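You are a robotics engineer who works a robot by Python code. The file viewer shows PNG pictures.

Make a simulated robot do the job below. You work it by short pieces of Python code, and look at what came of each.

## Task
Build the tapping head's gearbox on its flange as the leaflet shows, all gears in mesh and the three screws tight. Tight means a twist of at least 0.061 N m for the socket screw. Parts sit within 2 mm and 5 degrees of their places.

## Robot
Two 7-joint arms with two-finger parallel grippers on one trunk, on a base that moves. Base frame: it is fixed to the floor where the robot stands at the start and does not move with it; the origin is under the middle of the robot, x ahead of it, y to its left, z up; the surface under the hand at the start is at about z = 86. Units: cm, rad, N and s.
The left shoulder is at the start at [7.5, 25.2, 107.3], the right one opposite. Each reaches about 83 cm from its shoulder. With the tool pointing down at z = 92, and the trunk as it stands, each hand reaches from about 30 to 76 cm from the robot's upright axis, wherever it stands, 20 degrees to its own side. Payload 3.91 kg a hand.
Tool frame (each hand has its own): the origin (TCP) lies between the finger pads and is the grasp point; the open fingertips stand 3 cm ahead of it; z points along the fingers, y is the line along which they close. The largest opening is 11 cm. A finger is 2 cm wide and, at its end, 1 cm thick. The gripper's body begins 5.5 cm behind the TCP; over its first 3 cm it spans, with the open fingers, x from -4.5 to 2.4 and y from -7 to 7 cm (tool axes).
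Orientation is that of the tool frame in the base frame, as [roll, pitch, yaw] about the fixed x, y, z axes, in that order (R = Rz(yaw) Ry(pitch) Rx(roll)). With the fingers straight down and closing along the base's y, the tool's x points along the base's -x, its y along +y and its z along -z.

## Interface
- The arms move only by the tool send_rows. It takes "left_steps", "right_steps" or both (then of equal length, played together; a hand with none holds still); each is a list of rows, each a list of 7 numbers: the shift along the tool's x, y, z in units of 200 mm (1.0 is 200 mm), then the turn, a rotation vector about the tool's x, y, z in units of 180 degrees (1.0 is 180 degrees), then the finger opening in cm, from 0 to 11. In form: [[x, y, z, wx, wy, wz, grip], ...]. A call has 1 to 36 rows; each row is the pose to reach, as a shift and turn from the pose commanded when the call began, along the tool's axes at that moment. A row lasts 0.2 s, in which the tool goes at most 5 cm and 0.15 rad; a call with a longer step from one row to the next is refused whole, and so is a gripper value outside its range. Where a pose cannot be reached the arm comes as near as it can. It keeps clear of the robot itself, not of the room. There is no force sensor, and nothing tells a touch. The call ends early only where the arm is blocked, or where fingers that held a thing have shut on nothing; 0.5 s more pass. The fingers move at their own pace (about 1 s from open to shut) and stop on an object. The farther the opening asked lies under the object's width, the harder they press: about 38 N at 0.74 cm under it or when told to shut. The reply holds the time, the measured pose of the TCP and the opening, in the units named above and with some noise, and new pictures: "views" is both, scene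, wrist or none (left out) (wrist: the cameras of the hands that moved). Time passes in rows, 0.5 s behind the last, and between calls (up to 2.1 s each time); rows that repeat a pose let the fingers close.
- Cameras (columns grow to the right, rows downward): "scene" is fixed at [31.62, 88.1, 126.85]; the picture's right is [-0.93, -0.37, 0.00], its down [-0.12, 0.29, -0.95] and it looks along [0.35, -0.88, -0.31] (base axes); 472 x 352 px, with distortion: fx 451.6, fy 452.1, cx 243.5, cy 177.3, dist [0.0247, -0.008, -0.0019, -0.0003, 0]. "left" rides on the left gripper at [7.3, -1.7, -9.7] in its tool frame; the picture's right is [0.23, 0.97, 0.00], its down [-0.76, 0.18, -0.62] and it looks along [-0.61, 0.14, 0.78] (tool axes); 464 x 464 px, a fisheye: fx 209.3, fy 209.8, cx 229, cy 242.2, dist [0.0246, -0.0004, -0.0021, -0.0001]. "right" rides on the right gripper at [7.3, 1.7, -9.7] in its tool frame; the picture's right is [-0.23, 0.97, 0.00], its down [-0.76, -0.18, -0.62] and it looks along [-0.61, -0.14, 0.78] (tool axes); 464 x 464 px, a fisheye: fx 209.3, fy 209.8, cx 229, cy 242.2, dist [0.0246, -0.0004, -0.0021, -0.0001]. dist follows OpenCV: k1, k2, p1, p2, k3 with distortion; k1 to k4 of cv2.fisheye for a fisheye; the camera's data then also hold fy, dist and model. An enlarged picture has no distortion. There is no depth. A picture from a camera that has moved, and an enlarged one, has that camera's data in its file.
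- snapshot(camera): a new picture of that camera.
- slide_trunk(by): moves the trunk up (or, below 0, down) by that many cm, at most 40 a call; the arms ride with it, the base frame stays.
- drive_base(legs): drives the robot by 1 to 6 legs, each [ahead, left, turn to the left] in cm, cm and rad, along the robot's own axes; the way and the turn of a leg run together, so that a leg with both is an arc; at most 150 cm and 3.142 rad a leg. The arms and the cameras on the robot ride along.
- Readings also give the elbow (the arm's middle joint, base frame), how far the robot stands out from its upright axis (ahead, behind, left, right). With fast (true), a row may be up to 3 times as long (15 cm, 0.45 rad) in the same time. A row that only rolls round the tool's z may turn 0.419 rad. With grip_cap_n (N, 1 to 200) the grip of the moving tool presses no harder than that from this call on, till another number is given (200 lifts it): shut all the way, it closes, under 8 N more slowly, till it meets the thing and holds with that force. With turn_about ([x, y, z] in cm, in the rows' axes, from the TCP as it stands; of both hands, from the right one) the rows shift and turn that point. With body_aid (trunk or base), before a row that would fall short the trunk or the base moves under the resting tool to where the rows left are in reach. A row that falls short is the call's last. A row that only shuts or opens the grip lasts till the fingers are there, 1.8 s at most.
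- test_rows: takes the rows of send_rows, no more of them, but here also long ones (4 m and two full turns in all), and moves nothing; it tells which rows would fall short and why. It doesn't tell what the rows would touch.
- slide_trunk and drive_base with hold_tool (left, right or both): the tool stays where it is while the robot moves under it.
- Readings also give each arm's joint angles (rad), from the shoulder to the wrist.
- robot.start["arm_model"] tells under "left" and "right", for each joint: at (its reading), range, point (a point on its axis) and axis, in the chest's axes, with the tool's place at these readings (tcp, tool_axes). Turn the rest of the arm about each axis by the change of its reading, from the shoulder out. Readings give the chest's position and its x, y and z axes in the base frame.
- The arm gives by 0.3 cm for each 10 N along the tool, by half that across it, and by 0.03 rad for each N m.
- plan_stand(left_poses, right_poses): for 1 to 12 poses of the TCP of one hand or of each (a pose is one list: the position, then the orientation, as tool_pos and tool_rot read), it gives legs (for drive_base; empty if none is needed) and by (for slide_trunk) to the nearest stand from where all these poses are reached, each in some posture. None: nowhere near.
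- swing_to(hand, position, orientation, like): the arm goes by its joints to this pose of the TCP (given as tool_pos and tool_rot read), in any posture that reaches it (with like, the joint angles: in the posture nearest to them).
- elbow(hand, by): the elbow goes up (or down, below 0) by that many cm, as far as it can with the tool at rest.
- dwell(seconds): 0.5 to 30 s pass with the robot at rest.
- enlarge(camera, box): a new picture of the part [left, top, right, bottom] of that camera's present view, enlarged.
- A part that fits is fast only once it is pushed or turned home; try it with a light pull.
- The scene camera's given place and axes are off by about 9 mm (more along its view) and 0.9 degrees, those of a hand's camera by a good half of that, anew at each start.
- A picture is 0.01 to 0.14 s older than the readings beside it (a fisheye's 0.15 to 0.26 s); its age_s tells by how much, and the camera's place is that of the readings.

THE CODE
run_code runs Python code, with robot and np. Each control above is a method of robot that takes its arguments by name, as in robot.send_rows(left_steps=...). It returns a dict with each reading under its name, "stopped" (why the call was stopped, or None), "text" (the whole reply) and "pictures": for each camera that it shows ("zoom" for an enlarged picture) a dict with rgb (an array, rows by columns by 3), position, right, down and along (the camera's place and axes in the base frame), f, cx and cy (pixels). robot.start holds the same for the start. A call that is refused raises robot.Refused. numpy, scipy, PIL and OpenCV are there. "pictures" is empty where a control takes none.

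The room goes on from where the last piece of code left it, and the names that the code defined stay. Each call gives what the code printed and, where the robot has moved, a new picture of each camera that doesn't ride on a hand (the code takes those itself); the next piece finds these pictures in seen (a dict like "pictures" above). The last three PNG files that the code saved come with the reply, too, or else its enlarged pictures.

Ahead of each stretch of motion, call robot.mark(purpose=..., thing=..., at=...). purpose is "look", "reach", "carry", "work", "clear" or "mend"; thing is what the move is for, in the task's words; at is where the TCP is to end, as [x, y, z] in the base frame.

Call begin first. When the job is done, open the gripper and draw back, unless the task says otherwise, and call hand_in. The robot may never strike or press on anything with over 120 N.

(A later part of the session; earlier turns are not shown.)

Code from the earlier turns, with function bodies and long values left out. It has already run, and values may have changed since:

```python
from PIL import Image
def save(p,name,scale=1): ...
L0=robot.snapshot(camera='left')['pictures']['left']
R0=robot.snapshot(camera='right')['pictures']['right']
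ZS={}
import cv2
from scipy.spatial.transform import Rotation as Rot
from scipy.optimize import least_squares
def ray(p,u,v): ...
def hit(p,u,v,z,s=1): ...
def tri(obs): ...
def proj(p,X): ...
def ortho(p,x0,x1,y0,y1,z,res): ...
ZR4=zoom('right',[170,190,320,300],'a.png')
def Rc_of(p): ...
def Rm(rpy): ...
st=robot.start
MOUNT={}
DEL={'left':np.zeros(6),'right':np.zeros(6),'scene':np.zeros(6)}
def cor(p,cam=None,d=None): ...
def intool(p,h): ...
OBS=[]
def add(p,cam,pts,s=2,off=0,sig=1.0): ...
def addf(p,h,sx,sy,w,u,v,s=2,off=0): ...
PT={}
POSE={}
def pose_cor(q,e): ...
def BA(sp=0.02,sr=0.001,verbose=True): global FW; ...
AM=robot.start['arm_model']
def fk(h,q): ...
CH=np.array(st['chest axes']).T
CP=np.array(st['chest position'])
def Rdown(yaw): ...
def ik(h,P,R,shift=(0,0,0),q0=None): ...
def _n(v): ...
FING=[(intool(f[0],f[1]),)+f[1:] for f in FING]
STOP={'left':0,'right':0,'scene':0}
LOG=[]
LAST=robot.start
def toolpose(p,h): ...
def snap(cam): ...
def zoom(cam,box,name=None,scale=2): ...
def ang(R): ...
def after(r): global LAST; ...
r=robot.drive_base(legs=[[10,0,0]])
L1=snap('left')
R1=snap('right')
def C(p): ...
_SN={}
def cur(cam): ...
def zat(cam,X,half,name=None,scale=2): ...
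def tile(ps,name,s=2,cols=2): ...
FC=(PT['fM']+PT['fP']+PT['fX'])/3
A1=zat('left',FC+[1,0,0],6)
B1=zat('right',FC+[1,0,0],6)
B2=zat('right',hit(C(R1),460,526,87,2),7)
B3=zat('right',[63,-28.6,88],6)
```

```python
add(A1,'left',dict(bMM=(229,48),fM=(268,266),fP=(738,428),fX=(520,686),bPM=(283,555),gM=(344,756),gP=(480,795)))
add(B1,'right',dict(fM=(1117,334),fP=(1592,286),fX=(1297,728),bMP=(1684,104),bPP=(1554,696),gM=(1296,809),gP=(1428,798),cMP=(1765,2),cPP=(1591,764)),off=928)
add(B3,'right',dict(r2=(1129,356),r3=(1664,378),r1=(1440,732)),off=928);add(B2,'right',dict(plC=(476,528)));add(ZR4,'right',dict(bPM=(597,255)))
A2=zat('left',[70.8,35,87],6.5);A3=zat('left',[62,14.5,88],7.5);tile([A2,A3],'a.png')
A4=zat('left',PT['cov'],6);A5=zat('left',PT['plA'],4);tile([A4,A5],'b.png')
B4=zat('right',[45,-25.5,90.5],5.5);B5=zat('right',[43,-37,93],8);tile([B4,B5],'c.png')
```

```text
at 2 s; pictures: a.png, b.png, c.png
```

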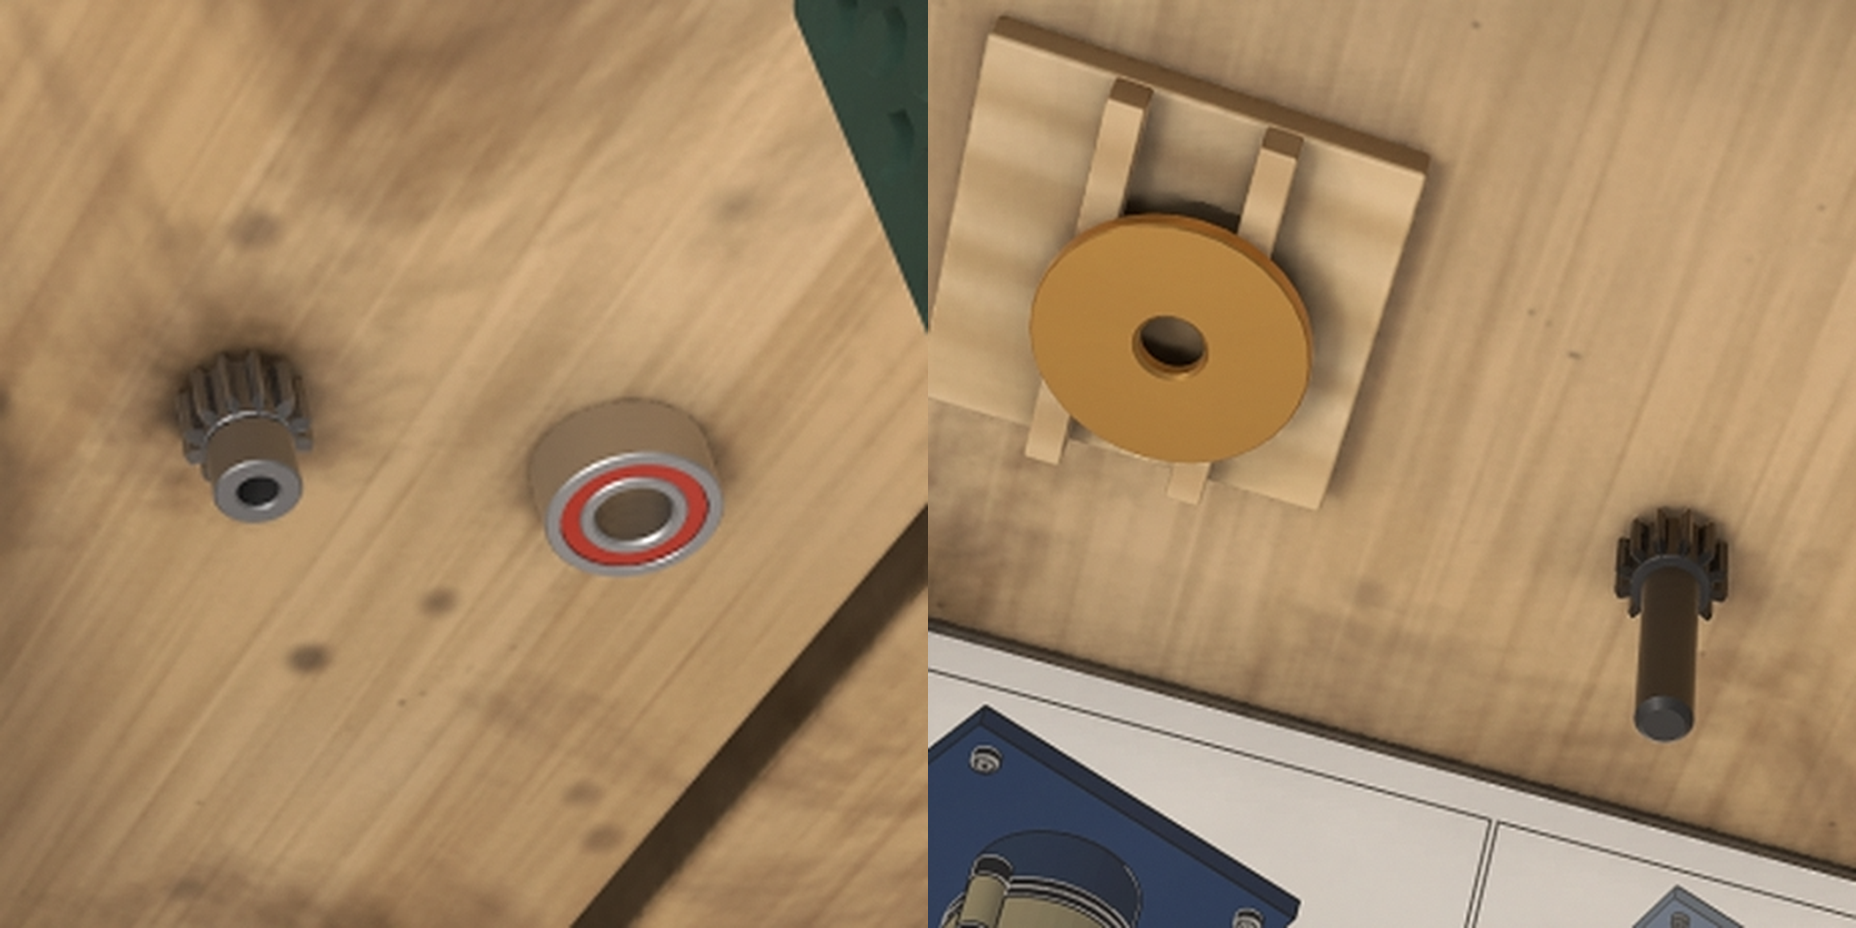

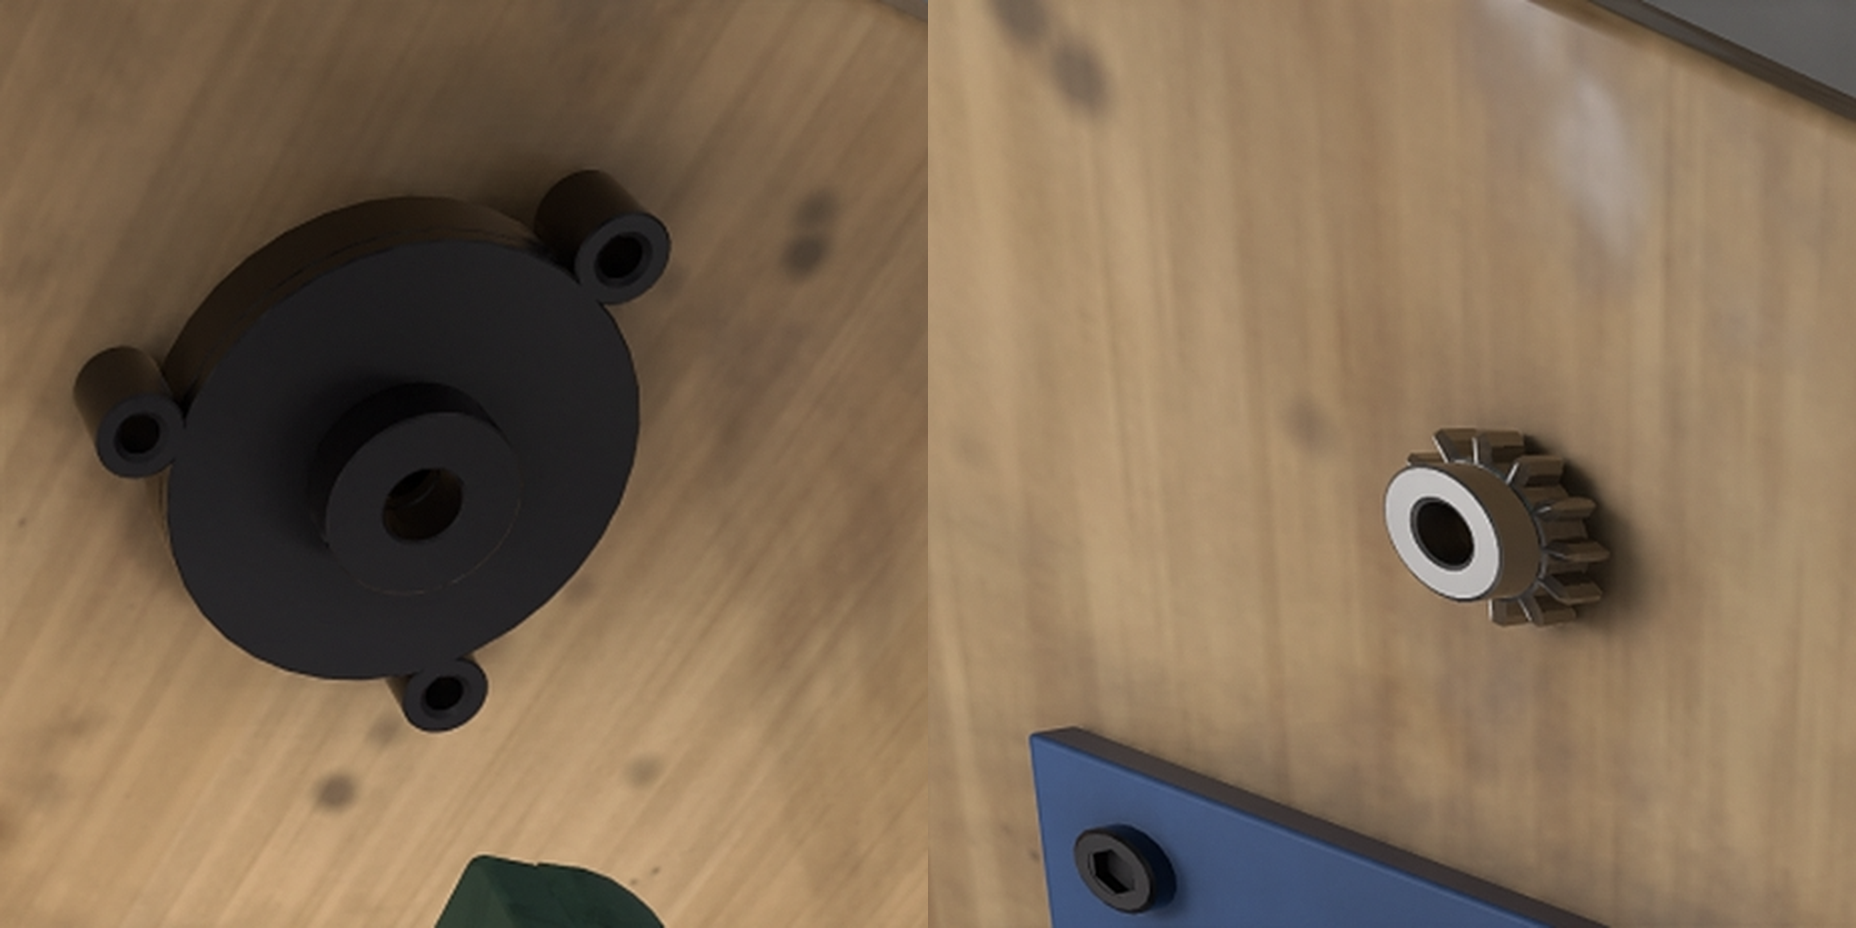

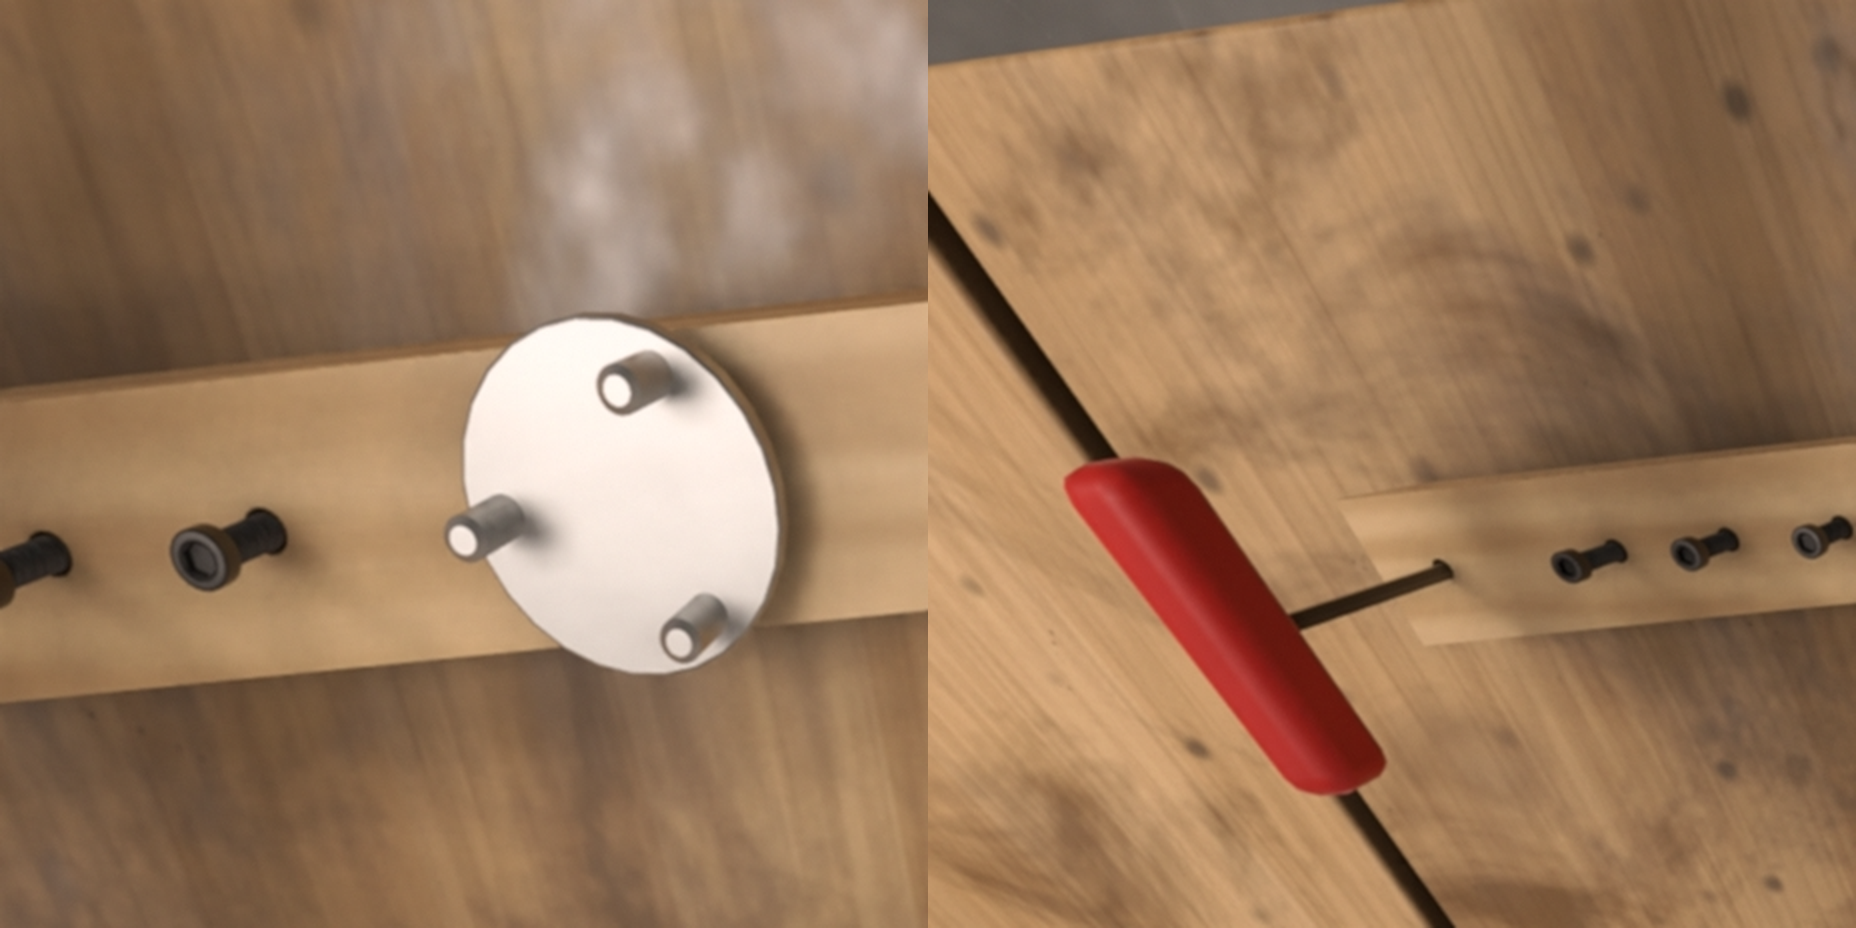

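```python
add(A2,'left',dict(plB=(258,491),bear=(635,514),t1=(308,659),t2=(438,603),t3=(255,230)));add(ZS['bear'],'scene',dict(t1=(131,326),t2=(161,411),t3=(812,319)))
add(A3,'left',dict(wash=(1170,348),sun=(1664,724)),off=928)
add(A4,'left',dict(cov=(423,506),cv3=(622,259),cv2=(139,436),cv1=(444,695)))
add(A5,'left',dict(plA=(1443,533),bMM=(1113,870),cMM=(1029,736)),off=928)
add(B4,'right',dict(k3=(617,390),k2=(461,540),k1=(678,642),s1=(197,560)))
add(B5,'right',dict(s3=(1566,567),s2=(1686,554),s1=(1807,542)),off=928)
add(ZR4,'right',dict(t4=(213,609),t5=(316,653),t6=(387,658),t7=(304,386)));add(B3,'right',dict(t4=(1581,791),t7=(1815,37)),off=928);add(B2,'right',dict(t5=(168,280),t6=(387,297)))
LEVEL=[['bMM','bMP','bPP','bPM'],['plA','plB','plC'],['fM','fP','fX'],['t%d'%i for i in range(1,30)],['r1','r2','r3'],['cv1','cv2','cv3'],['s1','s2','s3'],['gM','gP']]
from scipy.sparse import lil_matrix
def BA(sp=0.05,sr=0.0013,verbose=True):
    global FW
    seenby={}
    for o in OBS: seenby.setdefault(o[1],set()).add((o[0]['cam'],o[0]['stop'] if o[0]['cam']!='scene' else 0))
    names=sorted(n for n in seenby if len(seenby[n])>1)
    ob=[o for o in OBS if o[1] in names]
    stops=sorted({(o[0]['cam'],o[0]['stop']) for o in ob if o[0]['cam']!='scene'})
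    P0=[PT[n] if n in PT else tri([ray(C(o[0]),o[2],o[3]) for o in ob if o[1]==n])[0] for n in names]
    cams=['left','right','scene']
    x0=np.concatenate([DEL[c] for c in cams]+[FW]+P0+[POSE.get(k,np.zeros(6)) for k in stops])
    groups={}
    for o in ob: groups.setdefault(id(o[0]),[]).append(o)
    G=[(g[0][0],[names.index(o[1]) for o in g],np.array([[o[2],o[3]] for o in g]),np.array([[o[4]] for o in g])) for g in groups.values()]
    LV=[[names.index(n) for n in g if n in names] for g in LEVEL]
    def res(x):
        D={c:x[6*i:6*i+6] for i,c in enumerate(cams)};fw=x[18:21];P=x[21:21+3*len(names)].reshape(-1,3);E=x[21+3*len(names):].reshape(-1,6);r=[];cache={}
        for p,ix,uv,sg in G:
            k=(p['cam'],p['stop'])
            if k not in cache:
                q=cor(p,d=D[p['cam']])
                if p['cam']!='scene': q=pose_cor(q,E[stops.index(k)])
                cache[k]={a:q[a] for a in('position','right','down','along')}
            r.append(((proj({**p,**cache[k]},P[ix])-uv)/sg/0.6).ravel())
        for p,h,sx,sy,w,u,v in FING:
            if h not in cache:
                q=cor(p,d=D[h]);cache[h]={a:q[a] for a in('position','right','down','along')}
            r.append((proj({**p,**cache[h]},[sx*fw[0],sy*(w/2+fw[2]),fw[1]])-[u,v])/1.5)
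        for c in cams: r.append(D[c]/(np.array([.9,.9,1.5,.016,.016,.016]) if c=='scene' else np.array([.5,.5,.8,.009,.009,.009])))
        r.append((fw-[1,3,0])/[.1,.03,.05]);r.append((E/([sp]*3+[sr]*3)).ravel())
        for g in LV: r.append((P[g,2]-P[g,2].mean())/0.015)
        return np.concatenate(r)
    s=least_squares(res,x0,loss='soft_l1',f_scale=2,x_scale='jac',max_nfev=15);x=s.x
    sd=np.sqrt(np.diag(np.linalg.inv(s.jac.T@s.jac)))
    for i,c in enumerate(cams): DEL[c]=x[6*i:6*i+6]; print(c,DEL[c][:3],DEL[c][3:]*1000,'sd',sd[6*i:6*i+3],sd[6*i+3:6*i+6]*1000)
    FW=x[18:21];print('finger',FW,'rms',np.sqrt(np.mean(s.fun**2)))
    for i,n in enumerate(names):
        PT[n]=x[21+3*i:24+3*i]
        if verbose is True or (verbose and n in verbose): print(n,PT[n],sd[21+3*i:24+3*i])
    for i,k in enumerate(stops): POSE[k]=x[21+3*len(names)+6*i:][:6]
    k=0
    for p,ix,uv,sg in G:
        for j in ix:
            e=s.fun[k:k+2];k+=2
            if np.abs(e).max()>2.5: print('big',p['cam'],p['stop'],names[j],e)
    print('finger res',s.fun[k:k+2*len(FING)].round(1))
import time;t0=time.time();BA();print(time.time()-t0);print(POSE)
```

```text
left [ 0.429 -0.089  1.1  ] [-2.347  1.1   14.586] sd [0.031 0.042 0.124] [2.047 1.836 1.345]
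right [-0.158  0.035 -0.308] [-2.168  3.516  2.289] sd [0.033 0.049 0.135] [2.439 1.835 1.38 ]
scene [ 0.243 -0.217 -1.821] [ 3.004  7.18  -7.869] sd [0.166 0.189 0.22 ] [1.661 1.418 1.385]
finger [ 0.952  2.964 -0.007] rms 0.861614982319262
bMM [46.364 -9.195 87.203] [0.095 0.054 0.169]
bMP [47.949  2.305 87.224] [0.097 0.047 0.168]
bPM [ 55.037 -10.401  87.211] [0.111 0.063 0.169]
bPP [56.65   1.078 87.21 ] [0.112 0.053 0.169]
bear [70.926 38.206 87.007] [0.154 0.114 0.172]
cMM [ 45.092 -10.223  86.646] [0.094 0.056 0.172]
cMP [46.968  3.616 86.691] [0.098 0.047 0.169]
cPP [58.248  2.062 86.697] [0.116 0.055 0.172]
cov [48.641 32.018 88.895] [0.107 0.086 0.166]
cv1 [51.918 34.265 87.694] [0.114 0.094 0.168]
cv2 [48.966 28.03  87.668] [0.106 0.079 0.168]
cv3 [45.036 33.729 87.678] [0.103 0.09  0.168]
fM [48.451 -7.155 90.7  ] [0.094 0.045 0.162]
fP [49.406 -0.278 90.702] [0.096 0.044 0.162]
fX [54.859 -4.544 90.722] [0.105 0.048 0.163]
gM [54.783 -5.545 94.3  ] [0.102 0.046 0.159]
gP [55.059 -3.567 94.301] [0.102 0.047 0.159]
k1 [ 46.838 -23.247  92.173] [0.096 0.069 0.166]
k2 [ 44.928 -25.727  92.191] [0.095 0.074 0.167]
k3 [ 43.746 -22.803  92.208] [0.092 0.066 0.165]
plA [41.4   -3.853 87.964] [0.087 0.051 0.169]
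plB [70.762 31.786 87.986] [0.151 0.1   0.169]
r1 [ 67.017 -29.722  88.229] [0.143 0.099 0.182]
r2 [ 60.288 -31.433  88.223] [0.128 0.098 0.181]
r3 [ 62.175 -24.764  88.232] [0.128 0.082 0.181]
rMM [ 40.42  -43.88   88.953] [0.108 0.159 0.187]
rMP [ 43.924 -18.143  89.061] [0.094 0.067 0.169]
rPP [ 47.872 -18.752  89.016] [0.1   0.07  0.171]
s1 [ 44.343 -29.896  91.424] [0.097 0.085 0.17 ]
s2 [ 43.867 -33.349  91.424] [0.1   0.098 0.171]
s3 [ 43.397 -36.827  91.423] [0.102 0.108 0.171]
sun [63.766 19.124 90.745] [0.128 0.07  0.165]
t1 [76.409 34.873 85.842] [0.167 0.113 0.175]
t2 [74.646 36.53  85.843] [0.163 0.115 0.174]
t3 [67.497 30.969 85.842] [0.143 0.097 0.174]
t4 [ 70.136 -29.042  85.871] [0.172 0.114 0.175]
t5 [ 74.076 -25.323  85.858] [0.177 0.104 0.175]
t6 [ 75.163 -22.179  85.855] [0.179 0.096 0.175]
t7 [ 59.059 -21.959  85.855] [0.125 0.081 0.175]
wash [60.197 10.235 87.779] [0.12  0.058 0.17 ]
big scene 0 gP [-0.236  3.903]
big scene 0 gM [0.402 3.489]
big scene 0 cPP [-2.629 -0.918]
big scene 0 cMP [-2.576 -1.123]
big left 0 fM [0.321 2.878]
big right 0 cMP [-0.762 -3.003]
big left 1 gP [-3.301  0.897]
big right 1 t4 [ 0.227 -3.684]
finger res [-0.9 -0.1 -0.9 -1.1 -0.7 -0.4  0.1 -1.1  0.   0.8 -0.   0.  -0.5 -1.1 -0.9  2.4]
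1.5154831409454346
{('left', 0): array([ 0.02 ,  0.018,  0.031, -0.   , -0.001,  0.001]), ('right', 0): array([-0.047,  0.014,  0.025, -0.001, -0.   ,  0.   ]), ('left', 1): array([ 0.037,  0.032, -0.083,  0.   ,  0.003,  0.   ]), ('right', 1): array([ 0.004,  0.022, -0.121,  0.   ,  0.   , -0.   ])}
at 2 s; pictures: none, as the robot has not moved
```

```python
def rz(p,u,v,c,s=2,off=0):
    o,d=ray(C(p),(u-off+.5)/s-.5,(v+.5)/s-.5);t=((c[:2]-o[:2])@d[:2])/(d[:2]@d[:2]);X=o+t*d
    return np.linalg.norm(X[:2]-c[:2]),X[2]
def rz2(n,p,a,b,c):
    A=rz(p,*a,c);B=rz(p,*b,c);print(n,'r %.3f z %.3f'%((A[0]+B[0])/2,(A[1]+B[1])/2),np.round(A,2),np.round(B,2))
FC=(PT['fM']+PT['fP']+PT['fX'])/3;print(FC)
p=ZS['fl'];rz2('spig in top',p,(376,258),(643,266),FC);rz2('spig out',p,(359,266),(661,275),FC);rz2('spig bot',p,(358,283),(660,295),FC);rz2('disc',p,(323,284),(691,298),FC);rz2('bore',p,(432,280),(586,286),FC);rz2('lug',p,(503,364),(579,366),PT['fP']);rz2('lugbot',p,(502,407),(577,410),PT['fP']);rz2('pin',p,(281,88),(313,88),PT['gP'])
p=ZS['bear'];rz2('bear top',p,(199,471),(414,447),PT['bear']);rz2('bear bot',p,(205,548),(418,522),PT['bear']);rz2('hub top',p,(531,175),(627,166),PT['plB']);rz2('hub bot',p,(534,232),(630,224),PT['plB']);rz2('teeth',p,(511,250),(656,232),PT['plB'])
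KC=(PT['k1']+PT['k2']+PT['k3'])/3;print(KC,np.linalg.norm(PT['k1']-KC))
p=ZS['rack'];rz2('carrier top',p,(277,378),(497,396),KC);rz2('carrier bot',p,(276,399),(495,418),KC);rz2('pin',p,(297,306),(325,308),PT['k1']);rz2('head top',p,(451,261),(487,263),PT['s1']);rz2('head bot',p,(450,278),(486,280),PT['s1']);rz2('shank',p,(497,280),(517,282),PT['s2'])
p=ZS['sun'];rz2('shaft',p,(173,304),(234,302),PT['sun']);rz2('shaft bot',p,(175,512),(236,510),PT['sun']);rz2('teeth',p,(141,520),(268,516),PT['sun']);rz2('wash top',p,(480,286),(738,283),PT['wash']);rz2('wash bot',p,(481,305),(738,302),PT['wash']);rz2('wash hole',p,(575,282),(644,281),PT['wash'])
p=ZS['cover'];rz2('boss top',p,(386,216),(602,220),PT['cov']);rz2('boss bot',p,(384,293),(598,298),PT['cov']);rz2('body',p,(226,298),(757,312),PT['cov']);rz2('hole',p,(447,215),(540,217),PT['cov'])
RC=(PT['r1']+PT['r2']+PT['r3'])/3;print(RC)
p=ZS['ring'];rz2('ring',p,(274,250),(564,256),RC)
# leaflet
ZLf=zoom('scene',[80,85,270,275]);q=C(ZLf)
bl=hit(q,416,682,86.2,2);br=hit(q,805,421,86.2,2);e=_n(bl-br)
for u,v,b in((148,124,bl),(621,29,br)):
    o,d=ray(q,u/2,v/2);print('leaf',b,o+d*((b-o)@e)/(d@e))
save(A1,'a.png',1)
```

```text
[50.906 -3.992 90.708]
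spig in top r 2.479 z 91.072 [ 2.48 90.97] [ 2.48 91.18]
spig out r 2.805 z 90.909 [ 2.79 90.79] [ 2.82 91.03]
spig bot r 2.810 z 90.537 [ 2.79 90.45] [ 2.83 90.63]
disc r 3.423 z 90.509 [ 3.45 90.39] [ 3.4  90.62]
bore r 1.433 z 90.634 [ 1.41 90.59] [ 1.45 90.68]
lug r 0.679 z 90.610 [ 0.68 90.57] [ 0.68 90.64]
lugbot r 0.673 z 89.759 [ 0.65 89.73] [ 0.69 89.79]
pin r 0.299 z 94.077 [ 0.28 94.06] [ 0.31 94.09]
bear top r 1.394 z 86.996 [ 1.38 87.05] [ 1.4  86.94]
bear bot r 1.389 z 85.821 [ 1.4  85.87] [ 1.38 85.78]
hub top r 0.676 z 87.961 [ 0.67 87.97] [ 0.68 87.95]
hub bot r 0.678 z 87.024 [ 0.68 87.04] [ 0.68 87.01]
teeth r 1.028 z 86.815 [ 1.02 86.8 ] [ 1.04 86.83]
[ 45.17  -23.926  92.191] 1.79997230168249
carrier top r 2.334 z 90.204 [ 2.33 90.19] [ 2.34 90.22]
carrier bot r 2.327 z 89.710 [ 2.31 89.71] [ 2.34 89.71]
pin r 0.296 z 92.005 [ 0.29 92.  ] [ 0.31 92.01]
head top r 0.395 z 91.416 [ 0.4 91.4] [ 0.39 91.43]
head bot r 0.395 z 91.014 [ 0.39 91.  ] [ 0.4  91.03]
shank r 0.226 z 90.017 [ 0.2  90.02] [ 0.25 90.01]
shaft r 0.484 z 90.605 [ 0.48 90.6 ] [ 0.49 90.61]
shaft bot r 0.490 z 86.928 [ 0.48 86.92] [ 0.5  86.94]
teeth r 1.021 z 86.808 [ 1.03 86.79] [ 1.01 86.82]
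wash top r 2.227 z 87.738 [ 2.23 87.66] [ 2.23 87.81]
wash bot r 2.221 z 87.378 [ 2.21 87.3 ] [ 2.23 87.45]
wash hole r 0.596 z 87.769 [ 0.59 87.75] [ 0.6  87.79]
boss top r 1.383 z 88.870 [ 1.37 88.82] [ 1.39 88.92]
boss bot r 1.378 z 87.718 [ 1.37 87.67] [ 1.38 87.76]
body r 3.416 z 87.684 [ 3.41 87.58] [ 3.42 87.79]
hole r 0.596 z 88.883 [ 0.59 88.86] [ 0.6 88.9]
[ 63.16  -28.64   88.228]
ring r 3.437 z 88.204 [ 3.4  88.12] [ 3.48 88.29]
leaf [71.166 27.645 86.2  ] [ 85.916  25.566 112.178]
leaf [ 65.34  -13.681  86.2  ] [ 80.091 -15.761 112.087]
at 2 s; pictures: a.png
```

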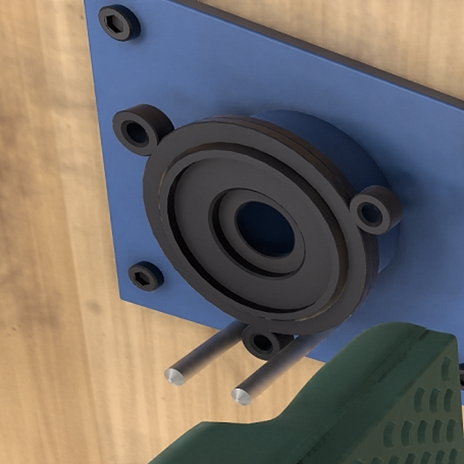

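```python
from scipy.ndimage import map_coordinates,gaussian_filter
def circ(c,r,a0=0,a1=360,n=72):
    a=np.radians(np.linspace(a0,a1,n,endpoint=(a1-a0)%360!=0));c=np.array(c,float)
    return c+r*np.stack([np.cos(a),np.sin(a),0*a],1),np.stack([-np.sin(a),np.cos(a),0*a],1)
def seg(a,b,n=15):
    a=np.array(a,float);b=np.array(b,float);return np.linspace(a,b,n),np.tile(_n(b-a),(n,1))
def find_edges(q,P,T,w=4,minz=1.5):
    uv=proj(q,P);t=proj(q,P+T*1e-3)-uv;t/=np.linalg.norm(t,axis=1,keepdims=True);nrm=np.stack([t[:,1],-t[:,0]],1)
    s=np.arange(-w-1,w+1.01,0.25);im=gaussian_filter(q['rgb'].astype(float),(0.6,0.6,0))
    pr=0
    for k in(-1.5,0,1.5):
        xy=uv[:,None]+nrm[:,None]*s[None,:,None]+k*t[:,None]
        pr=pr+np.stack([map_coordinates(im[...,c],[xy[...,1],xy[...,0]],order=1,mode='nearest') for c in range(3)],-1)/3
    g=np.linalg.norm(pr[:,4:]-pr[:,:-4],axis=-1)/1.73;ss=s[2:-2];g=gaussian_filter(g,(0,1.0))
    pk=(g[:,1:-1]>=g[:,:-2])&(g[:,1:-1]>g[:,2:]);sc=np.where(pk,np.sqrt(g[:,1:-1])*np.exp(-0.5*(ss[1:-1]/(w*0.8))**2),0)
    i=sc.argmax(1)+1;k=np.arange(len(P));a,b,c=g[k,i-1],g[k,i],g[k,i+1];off=ss[i]+0.25*0.5*(a-c)/(a-2*b+c-1e-9)
    H,W=im.shape[:2];ok=(sc.max(1)>0)&(b>minz)&(uv[:,0]>3)&(uv[:,1]>3)&(uv[:,0]<W-4)&(uv[:,1]<H-4)
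    col=np.concatenate([pr[k,np.clip(i+2+d,0,len(s)-1)][:,None] for d in(-10,10)],1)
    green=((col[...,1]>col[...,0]*1.12+1)&(col[...,1]>col[...,2]*1.03)).any(1)
    return uv+nrm*off[:,None],nrm,ok&~green
def fit(qs,model,x0,prior=None,ws=(5,3,2,1.5),show=True):
    """model(x,q)->list of (P,T)"""
    x0=np.array(x0,float);x=x0.copy();prior=np.array(prior if prior is not None else [1.]*len(x))
    for w in ws:
        E=[]
        for q in qs:
            m=model(x,q);E.append(find_edges(q,np.vstack([a for a,b in m]),np.vstack([b for a,b in m]),w))
        def res(y): return np.concatenate([(((proj(q,np.vstack([a for a,b in model(y,q)]))-e[0])*e[1]).sum(1))[e[2]]/0.4 for q,e in zip(qs,E)]+[(y-x0)/prior])
        def loss(z):
            n=len(z)-len(x);r=np.stack([z,np.ones_like(z),np.zeros_like(z)]);t=1+z[:n];r[0,:n]=np.log(t);r[1,:n]=1/t;r[2,:n]=-1/t**2;return r
        s=least_squares(res,x,loss=loss,x_scale='jac',max_nfev=30);x=s.x
    if show: print('fit',x,'n',len(s.fun),'med px %.2f'%(np.median(np.abs(s.fun))*0.4))
    return x
def over(q,curves,s=2,gam=1.0,col=(0,255,0),pts=()):
    im=np.array(Image.fromarray(q['rgb']).resize((q['rgb'].shape[1]*s,q['rgb'].shape[0]*s),Image.LANCZOS))
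    if gam!=1: im=(255*(im/255.)**gam).astype(np.uint8)
    for P,T in curves:
        for u,v in (proj(q,P)+.5)*s-.5:
            if abs(u)<5000 and abs(v)<5000: cv2.circle(im,(int(round(u*16)),int(round(v*16))),16,col,-1,cv2.LINE_AA,4)
    for X in pts:
        u,v=(proj(q,X)+.5)*s-.5;cv2.drawMarker(im,(int(round(u)),int(round(v))),(255,0,255),cv2.MARKER_CROSS,9,1)
    return im
def az(q,c): d=np.array(c)[:2]-q['position'][:2];return np.degrees(np.arctan2(d[1],d[0]))
FY=np.arctan2(*(PT['fX']-(PT['fM']+PT['fP'])/2)[1::-1]);print('flange yaw',np.degrees(FY))
def pol(r,a,z=0): return np.array([r*np.cos(a),r*np.sin(a),z])
def fl_shape(x,q):
    c=x[:3];a=az(q,FC);Z=lambda z:c+[0,0,z]
    m=[circ(c,x[3],a-80,a+80,40),circ(Z(x[5]),x[4],a-70,a+70,40),circ(Z(x[6]),x[4],a-50,a+50,30),circ(Z(x[8]),x[7]),circ(Z(x[8]),x[9],a-50,a+50,30),circ(Z(x[10]),x[9],a-50,a+50,30),circ(c,x[11],a+130,a+230,30)]
    for k in range(3): m.append(circ(c+pol(x[12],FY+k*2*np.pi/3),x[13],a-80,a+80,16))
    return m
qs=[C(A1),C(B1),C(ZS['fl'])]
x=fit(qs,fl_shape,[FC[0],FC[1],90.65,3.42,2.48,.45,0,.95,-.45,1.41,-.08,2.81,4.0,.68],ws=(4,3,2,1.5))
tile([over(q,fl_shape(x,q),gam=.6) for q in qs[:2]],'a.png',1);FLX=x
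```

```text
flange yaw -7.9467797278432455
fit [50.931 -3.986 90.692  3.426  2.507  0.378 -0.003  0.939 -0.485  1.426 -0.094  2.842  4.009  0.635] n 887 med px 0.15
at 2 s; pictures: a.png
```

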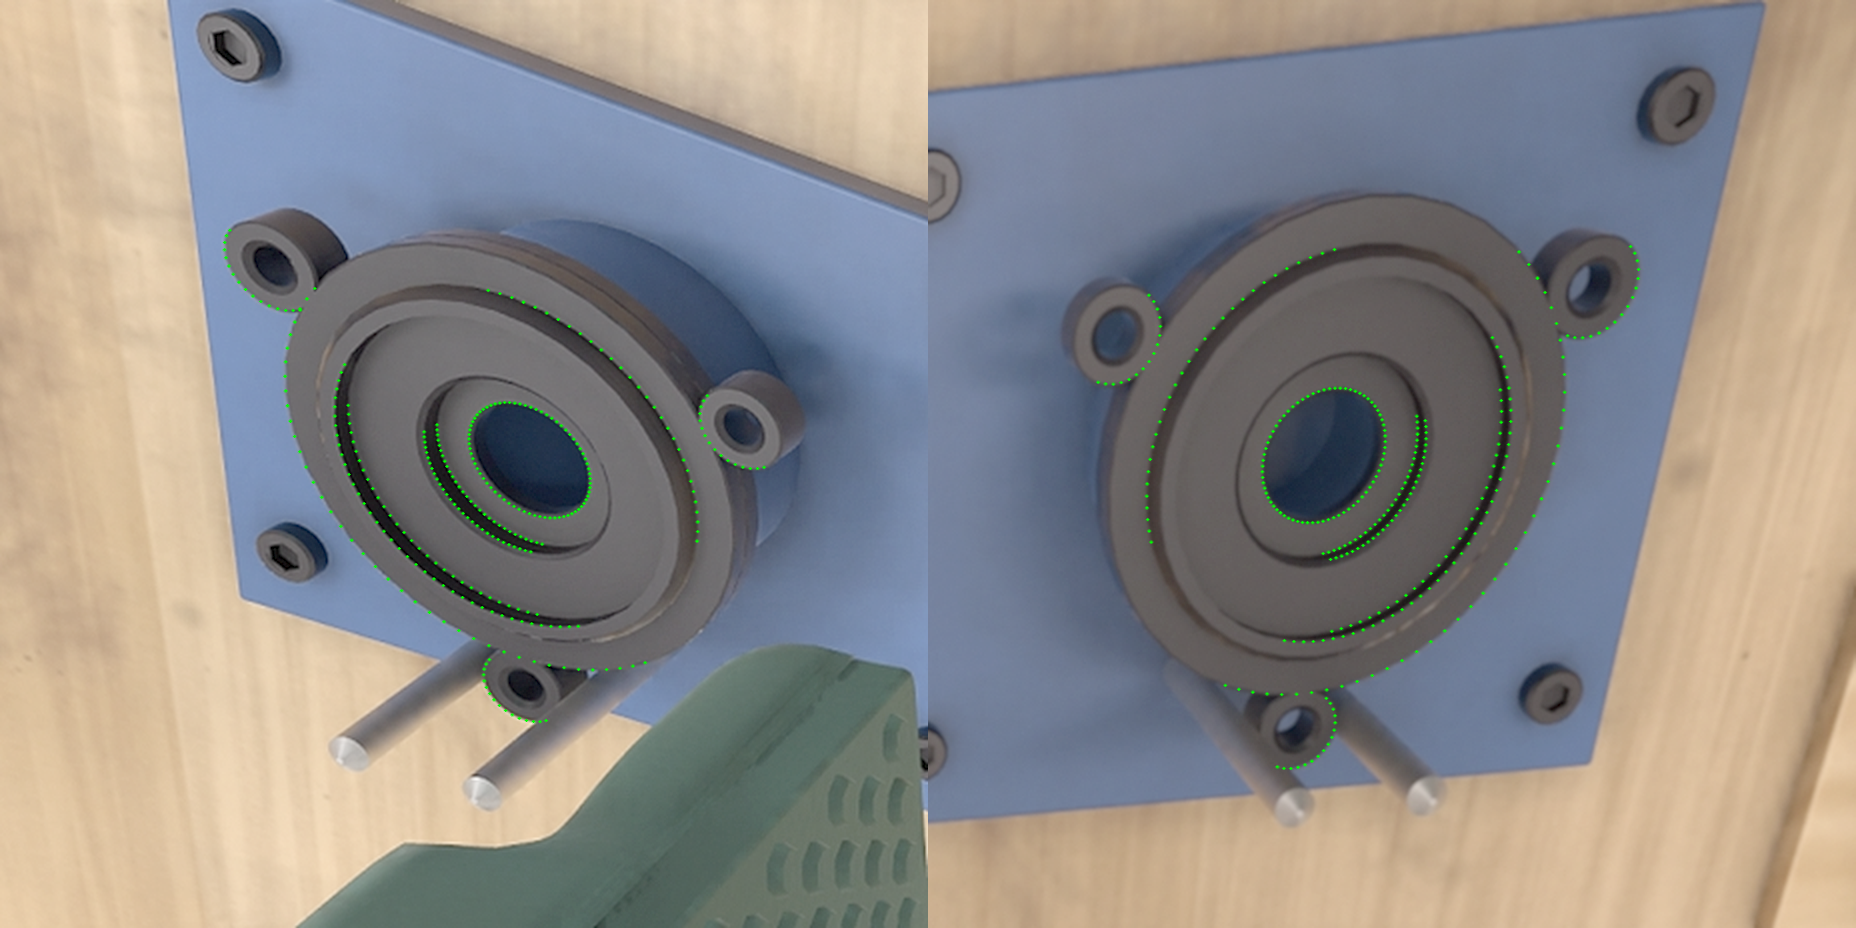

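```python
from scipy.spatial.transform import Slerp
FC=FLX[:3].copy()
CMD={}
for h in('left','right'):
    P,R=toolpose(cur(h),h);CMD[h]=[P+POSE[(h,1)][:3]*0.7-[0.03,0,0],Rdown(0.0035),11.0]
def plan(h,wps,v=4.0,w=0.13,blend=4.0,acc=1.6,start=None):
    """wps: (pos, yaw or R or None, grip or None[, speed])"""
    s0=start or CMD[h];Ps=[np.array(s0[0],float)];Rs=[s0[1]];Gs=[s0[2]];Vs=[]
    for wp in wps:
        Ps.append(np.array(wp[0],float));Rs.append(Rs[-1] if wp[1] is None else (Rdown(wp[1]) if np.ndim(wp[1])==0 else wp[1]));Gs.append(Gs[-1] if wp[2] is None else wp[2]);Vs.append(wp[3] if len(wp)>3 else v)
    n=len(wps);u=np.linspace(0,n,n*400+1);Ps=np.array(Ps);L=np.linalg.norm(np.diff(Ps,axis=0),axis=1)+1e-9
    X=np.stack([np.interp(u,np.arange(n+1),Ps[:,k]) for k in range(3)],1)
    for i in range(1,n):
        b=min(blend,L[i-1]*.45,L[i]*.45);a0=b/L[i-1];a1=b/L[i]
        if b<1e-3: continue
        m=(u>i-a0)&(u<i+a1);t=np.where(u[m]<i,.5*(u[m]-i+a0)/a0,.5+.5*(u[m]-i)/a1)[:,None]
        A=Ps[i]+(Ps[i-1]-Ps[i])*a0;B=Ps[i]+(Ps[i+1]-Ps[i])*a1;X[m]=(1-t)**2*A+2*t*(1-t)*Ps[i]+t*t*B
    sl=Slerp(np.arange(n+1),Rot.from_matrix(np.array(Rs)));RR=sl(u);dr=(RR[1:]*RR[:-1].inv()).magnitude()
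    ds=np.maximum(np.linalg.norm(np.diff(X,axis=0),axis=1),dr*v/w)+1e-7
    vm=np.array(Vs)[np.minimum(u.astype(int),n-1)].astype(float);vm[0]=min(vm[0],.3);vm[-1]=min(vm[-1],.2)
    for i in range(1,len(u)): vm[i]=min(vm[i],np.sqrt(vm[i-1]**2+2*acc*ds[i-1]))
    for i in range(len(u)-2,-1,-1): vm[i]=min(vm[i],np.sqrt(vm[i+1]**2+2*acc*.7*ds[i]))
    T=np.concatenate([[0],np.cumsum(ds/((vm[1:]+vm[:-1])/2))]);N=max(1,int(np.ceil(T[-1]-1e-3)));uu=np.interp(np.arange(1,N+1)/N*T[-1],T,u);uu[-1]=n
    return [(np.array([np.interp(a,u,X[:,k]) for k in range(3)]),sl(a).as_matrix(),float(np.interp(a,np.arange(n+1),Gs))) for a in uu]
def torows(h,path):
    P0,R0,_=CMD[h];return [[float(a) for a in list(R0.T@(P-P0)/20)+list(Rot.from_matrix(R0.T@R).as_rotvec()/np.pi)+[g]] for P,R,g in path]
def send(left=None,right=None,test=False,**kw):
    ps={h:p for h,p in(('left',left),('right',right)) if p};N=max(len(p) for p in ps.values());ps={h:p+[p[-1]]*(N-len(p)) for h,p in ps.items()}
    a={h+'_steps':torows(h,p) for h,p in ps.items()}
    if test: t=robot.test_rows(**a)['text'];print(N,'rows:',t);return t
    r=robot.send_rows(**a,**kw)
    for h,p in ps.items(): CMD[h]=[p[-1][0].copy(),p[-1][1].copy(),p[-1][2]];print(N,'rows; cmd',h,CMD[h][0],(ang(CMD[h][1])*1000).round(1),CMD[h][2])
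    after(r)
    if r['stopped']: print(r['text'])
    return r
up=lambda z:np.array([0,0,z],float)
pl=plan('left',[([70.9,38.2,93.0],-0.139,5.0)]);send(left=pl,test=True)
robot.mark(purpose='reach',thing='bearing',at=[70.9,38.2,89.6])
r=send(left=pl);print(r['text'])
A6=zat('left',PT['bear']+[0,0,1.5],4.5);A7=zat('left',[72,33.5,86.5],5);tile([A6,A7],'a.png');save(cur('left'),'b.png',1.5)
```

```text
14 rows: every row is in reach
14 rows; cmd left [70.9 38.2 93. ] [  -0.    0. -139.] 5.0
t 5.0 stopped None
left cam [70.77  38.082 92.982] [   2.6    1.4 -137.1] read [70.86, 38.01, 93.27] [   3.    1. -139.] grip 5.03
right cam [ 50.203 -15.362 113.978] [-0.7 -2.3  0.7] read [50.19, -15.44, 113.96] [-1. -1.  2.] grip 11.02
time: 5.0
left_tool_pos: [70.86, 38.01, 93.27]
left_tool_rot: [3.139, -0.001, 3.003]
left_grip_width: 5.03
left_joint angles: [2.243, 0.834, -1.625, 1.262, 1.635, -1.632, 0.286]
left_elbow: [41.54, 47.97, 110.03]
right_tool_pos: [50.19, -15.44, 113.96]
right_tool_rot: [-3.141, 0.001, -3.14]
right_grip_width: 11.02
right_joint angles: [2.484, 0.614, -1.192, 1.878, -1.066, 2.009, -1.705]
right_elbow: [44.03, -41.85, 118.68]
left joints allow a turn about the tool's z of: [3.142, -2.618]
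trunk travel left (down, up): [-33.6, 17.8]
robot x, y, heading: [9.91, 0.01, 0.005]
stands out: [66.0, 30.9, 54.4, 49.3]
chest position: [15.75, -0.0, 108.32]
chest axes: [[0.8523, 0.002, -0.5231], [-0.0024, 1.0, 0.0], [0.5231, 0.0012, 0.8523]]
at 5 s; pictures: scene, a.png, b.png
```

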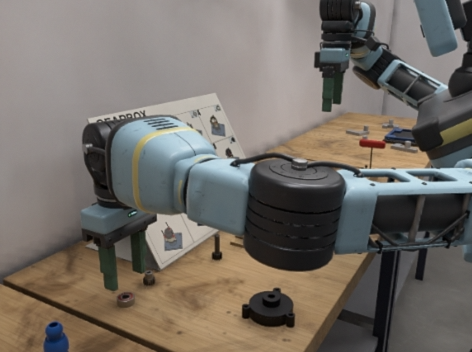

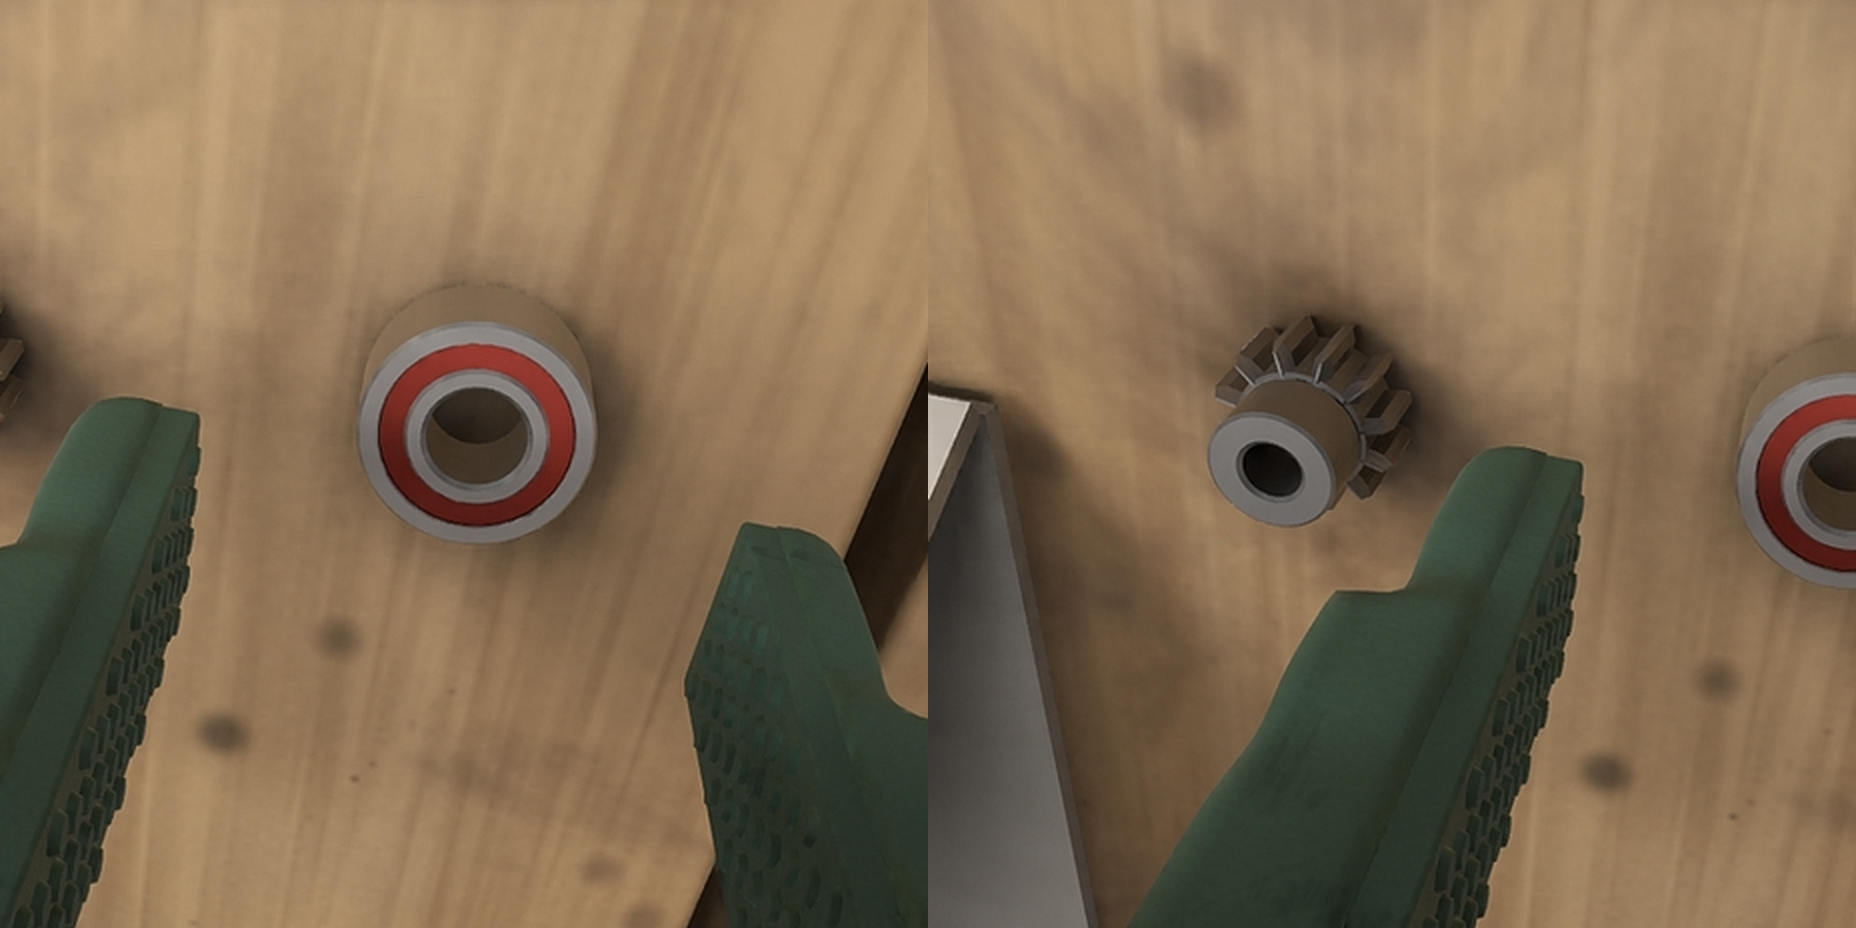

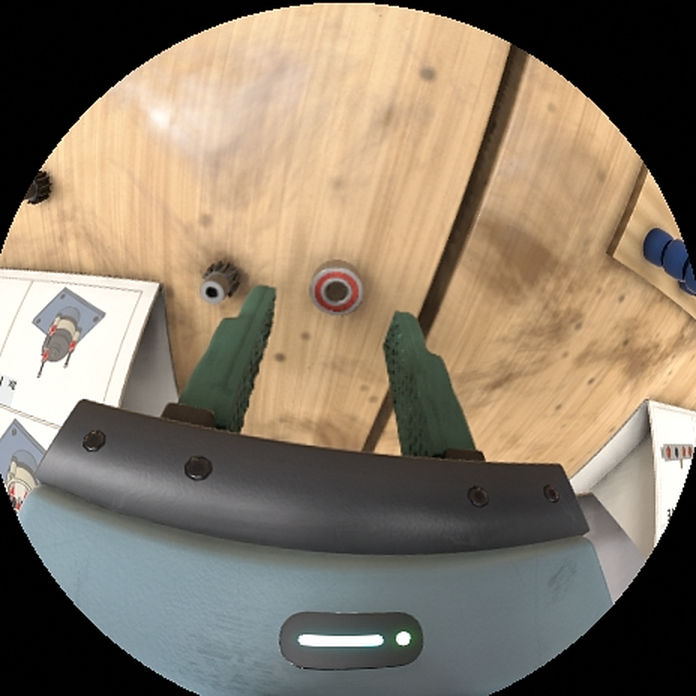

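```python
add(A6,'left',dict(bear=(478,434),t1=(223,733),t2=(338,637)));add(A7,'left',dict(plB=(1271,469)),off=928);add(A7,'left',dict(t3=(1195,90)),off=928,sig=2)
addf(A6,'left',1,-1,5.0,198,410);addf(A6,'left',1,1,5.0,744,521);addf(A6,'left',-1,1,5.0,684,685)
BA(sp=0.07,sr=0.0013,verbose=['bear','plB','t1','fM','fP','fX'])
def TP(h):
    """best tool pose now, and the corrected camera"""
    p=cur(h);P,R=toolpose(p,h);q0=cor(p);q=C(p);Rr=Rc_of(q)@Rc_of(q0).T
    return q['position']+Rr@(P-q0['position']),Rr@R
def fingers(P,R,w):
    m=[]
    for s in(-1,1):
        a=[P+R@np.array([x*FW[0],s*w/2,z]) for x,z in((1,0),(1,FW[1]),(-1,FW[1]),(-1,0))];m+=[seg(a[i],a[i+1],12) for i in range(3)]
    return m
P,R=TP('left');print(P,ang(R)*1000,'bearing in tool',R.T@(PT['bear']-P))
S1=zat('scene',[71,38,89],6);tile([over(C(S1),fingers(P,R,5)+[circ(PT['bear'],1.39)],gam=.7),over(C(A6),fingers(P,R,5)+[circ(PT['bear'],1.39)])],'a.png',1)
```

```text
left [ 0.438 -0.06   0.85 ] [-0.644  0.768 12.933] sd [0.027 0.035 0.094] [1.807 1.613 1.293]
right [-0.127  0.035 -0.565] [-3.477  1.291  0.704] sd [0.031 0.043 0.097] [2.222 1.64  1.316]
scene [ 0.321 -0.271 -2.221] [  4.402   7.127 -10.055] sd [0.124 0.166 0.137] [1.592 1.236 1.142]
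finger [0.977 3.    0.106] rms 0.7828866788096089
bear [70.869 38.241 87.06 ] [0.088 0.065 0.114]
fM [48.328 -7.238 90.917] [0.067 0.047 0.109]
fP [49.283 -0.362 90.91 ] [0.066 0.044 0.109]
fX [54.743 -4.622 90.931] [0.07  0.046 0.11 ]
plB [70.713 31.813 88.069] [0.085 0.059 0.111]
t1 [76.379 34.898 85.886] [0.095 0.066 0.115]
big scene 0 gP [0.212 4.737]
big scene 0 gM [0.922 4.435]
big scene 0 cMP [-3.683 -1.148]
big left 0 fM [0.469 2.874]
big right 0 cMP [-0.767 -3.04 ]
big right 0 plB [2.713 1.927]
big left 1 gP [-2.623  0.93 ]
finger res [-0.2 -0.3 -0.3 -0.8 -0.3  0.4  0.2  0.1 -0.1  0.   0.1 -0.3  0.3 -1.3 -0.2  2.7  1.2  1.3 -0.4  0.1 -0.2 -1. ]
[70.777 38.058 93.04 ] [   2.822    0.962 -137.485] bearing in tool [-0.073  0.178  5.981]
at 5 s; pictures: a.png
```

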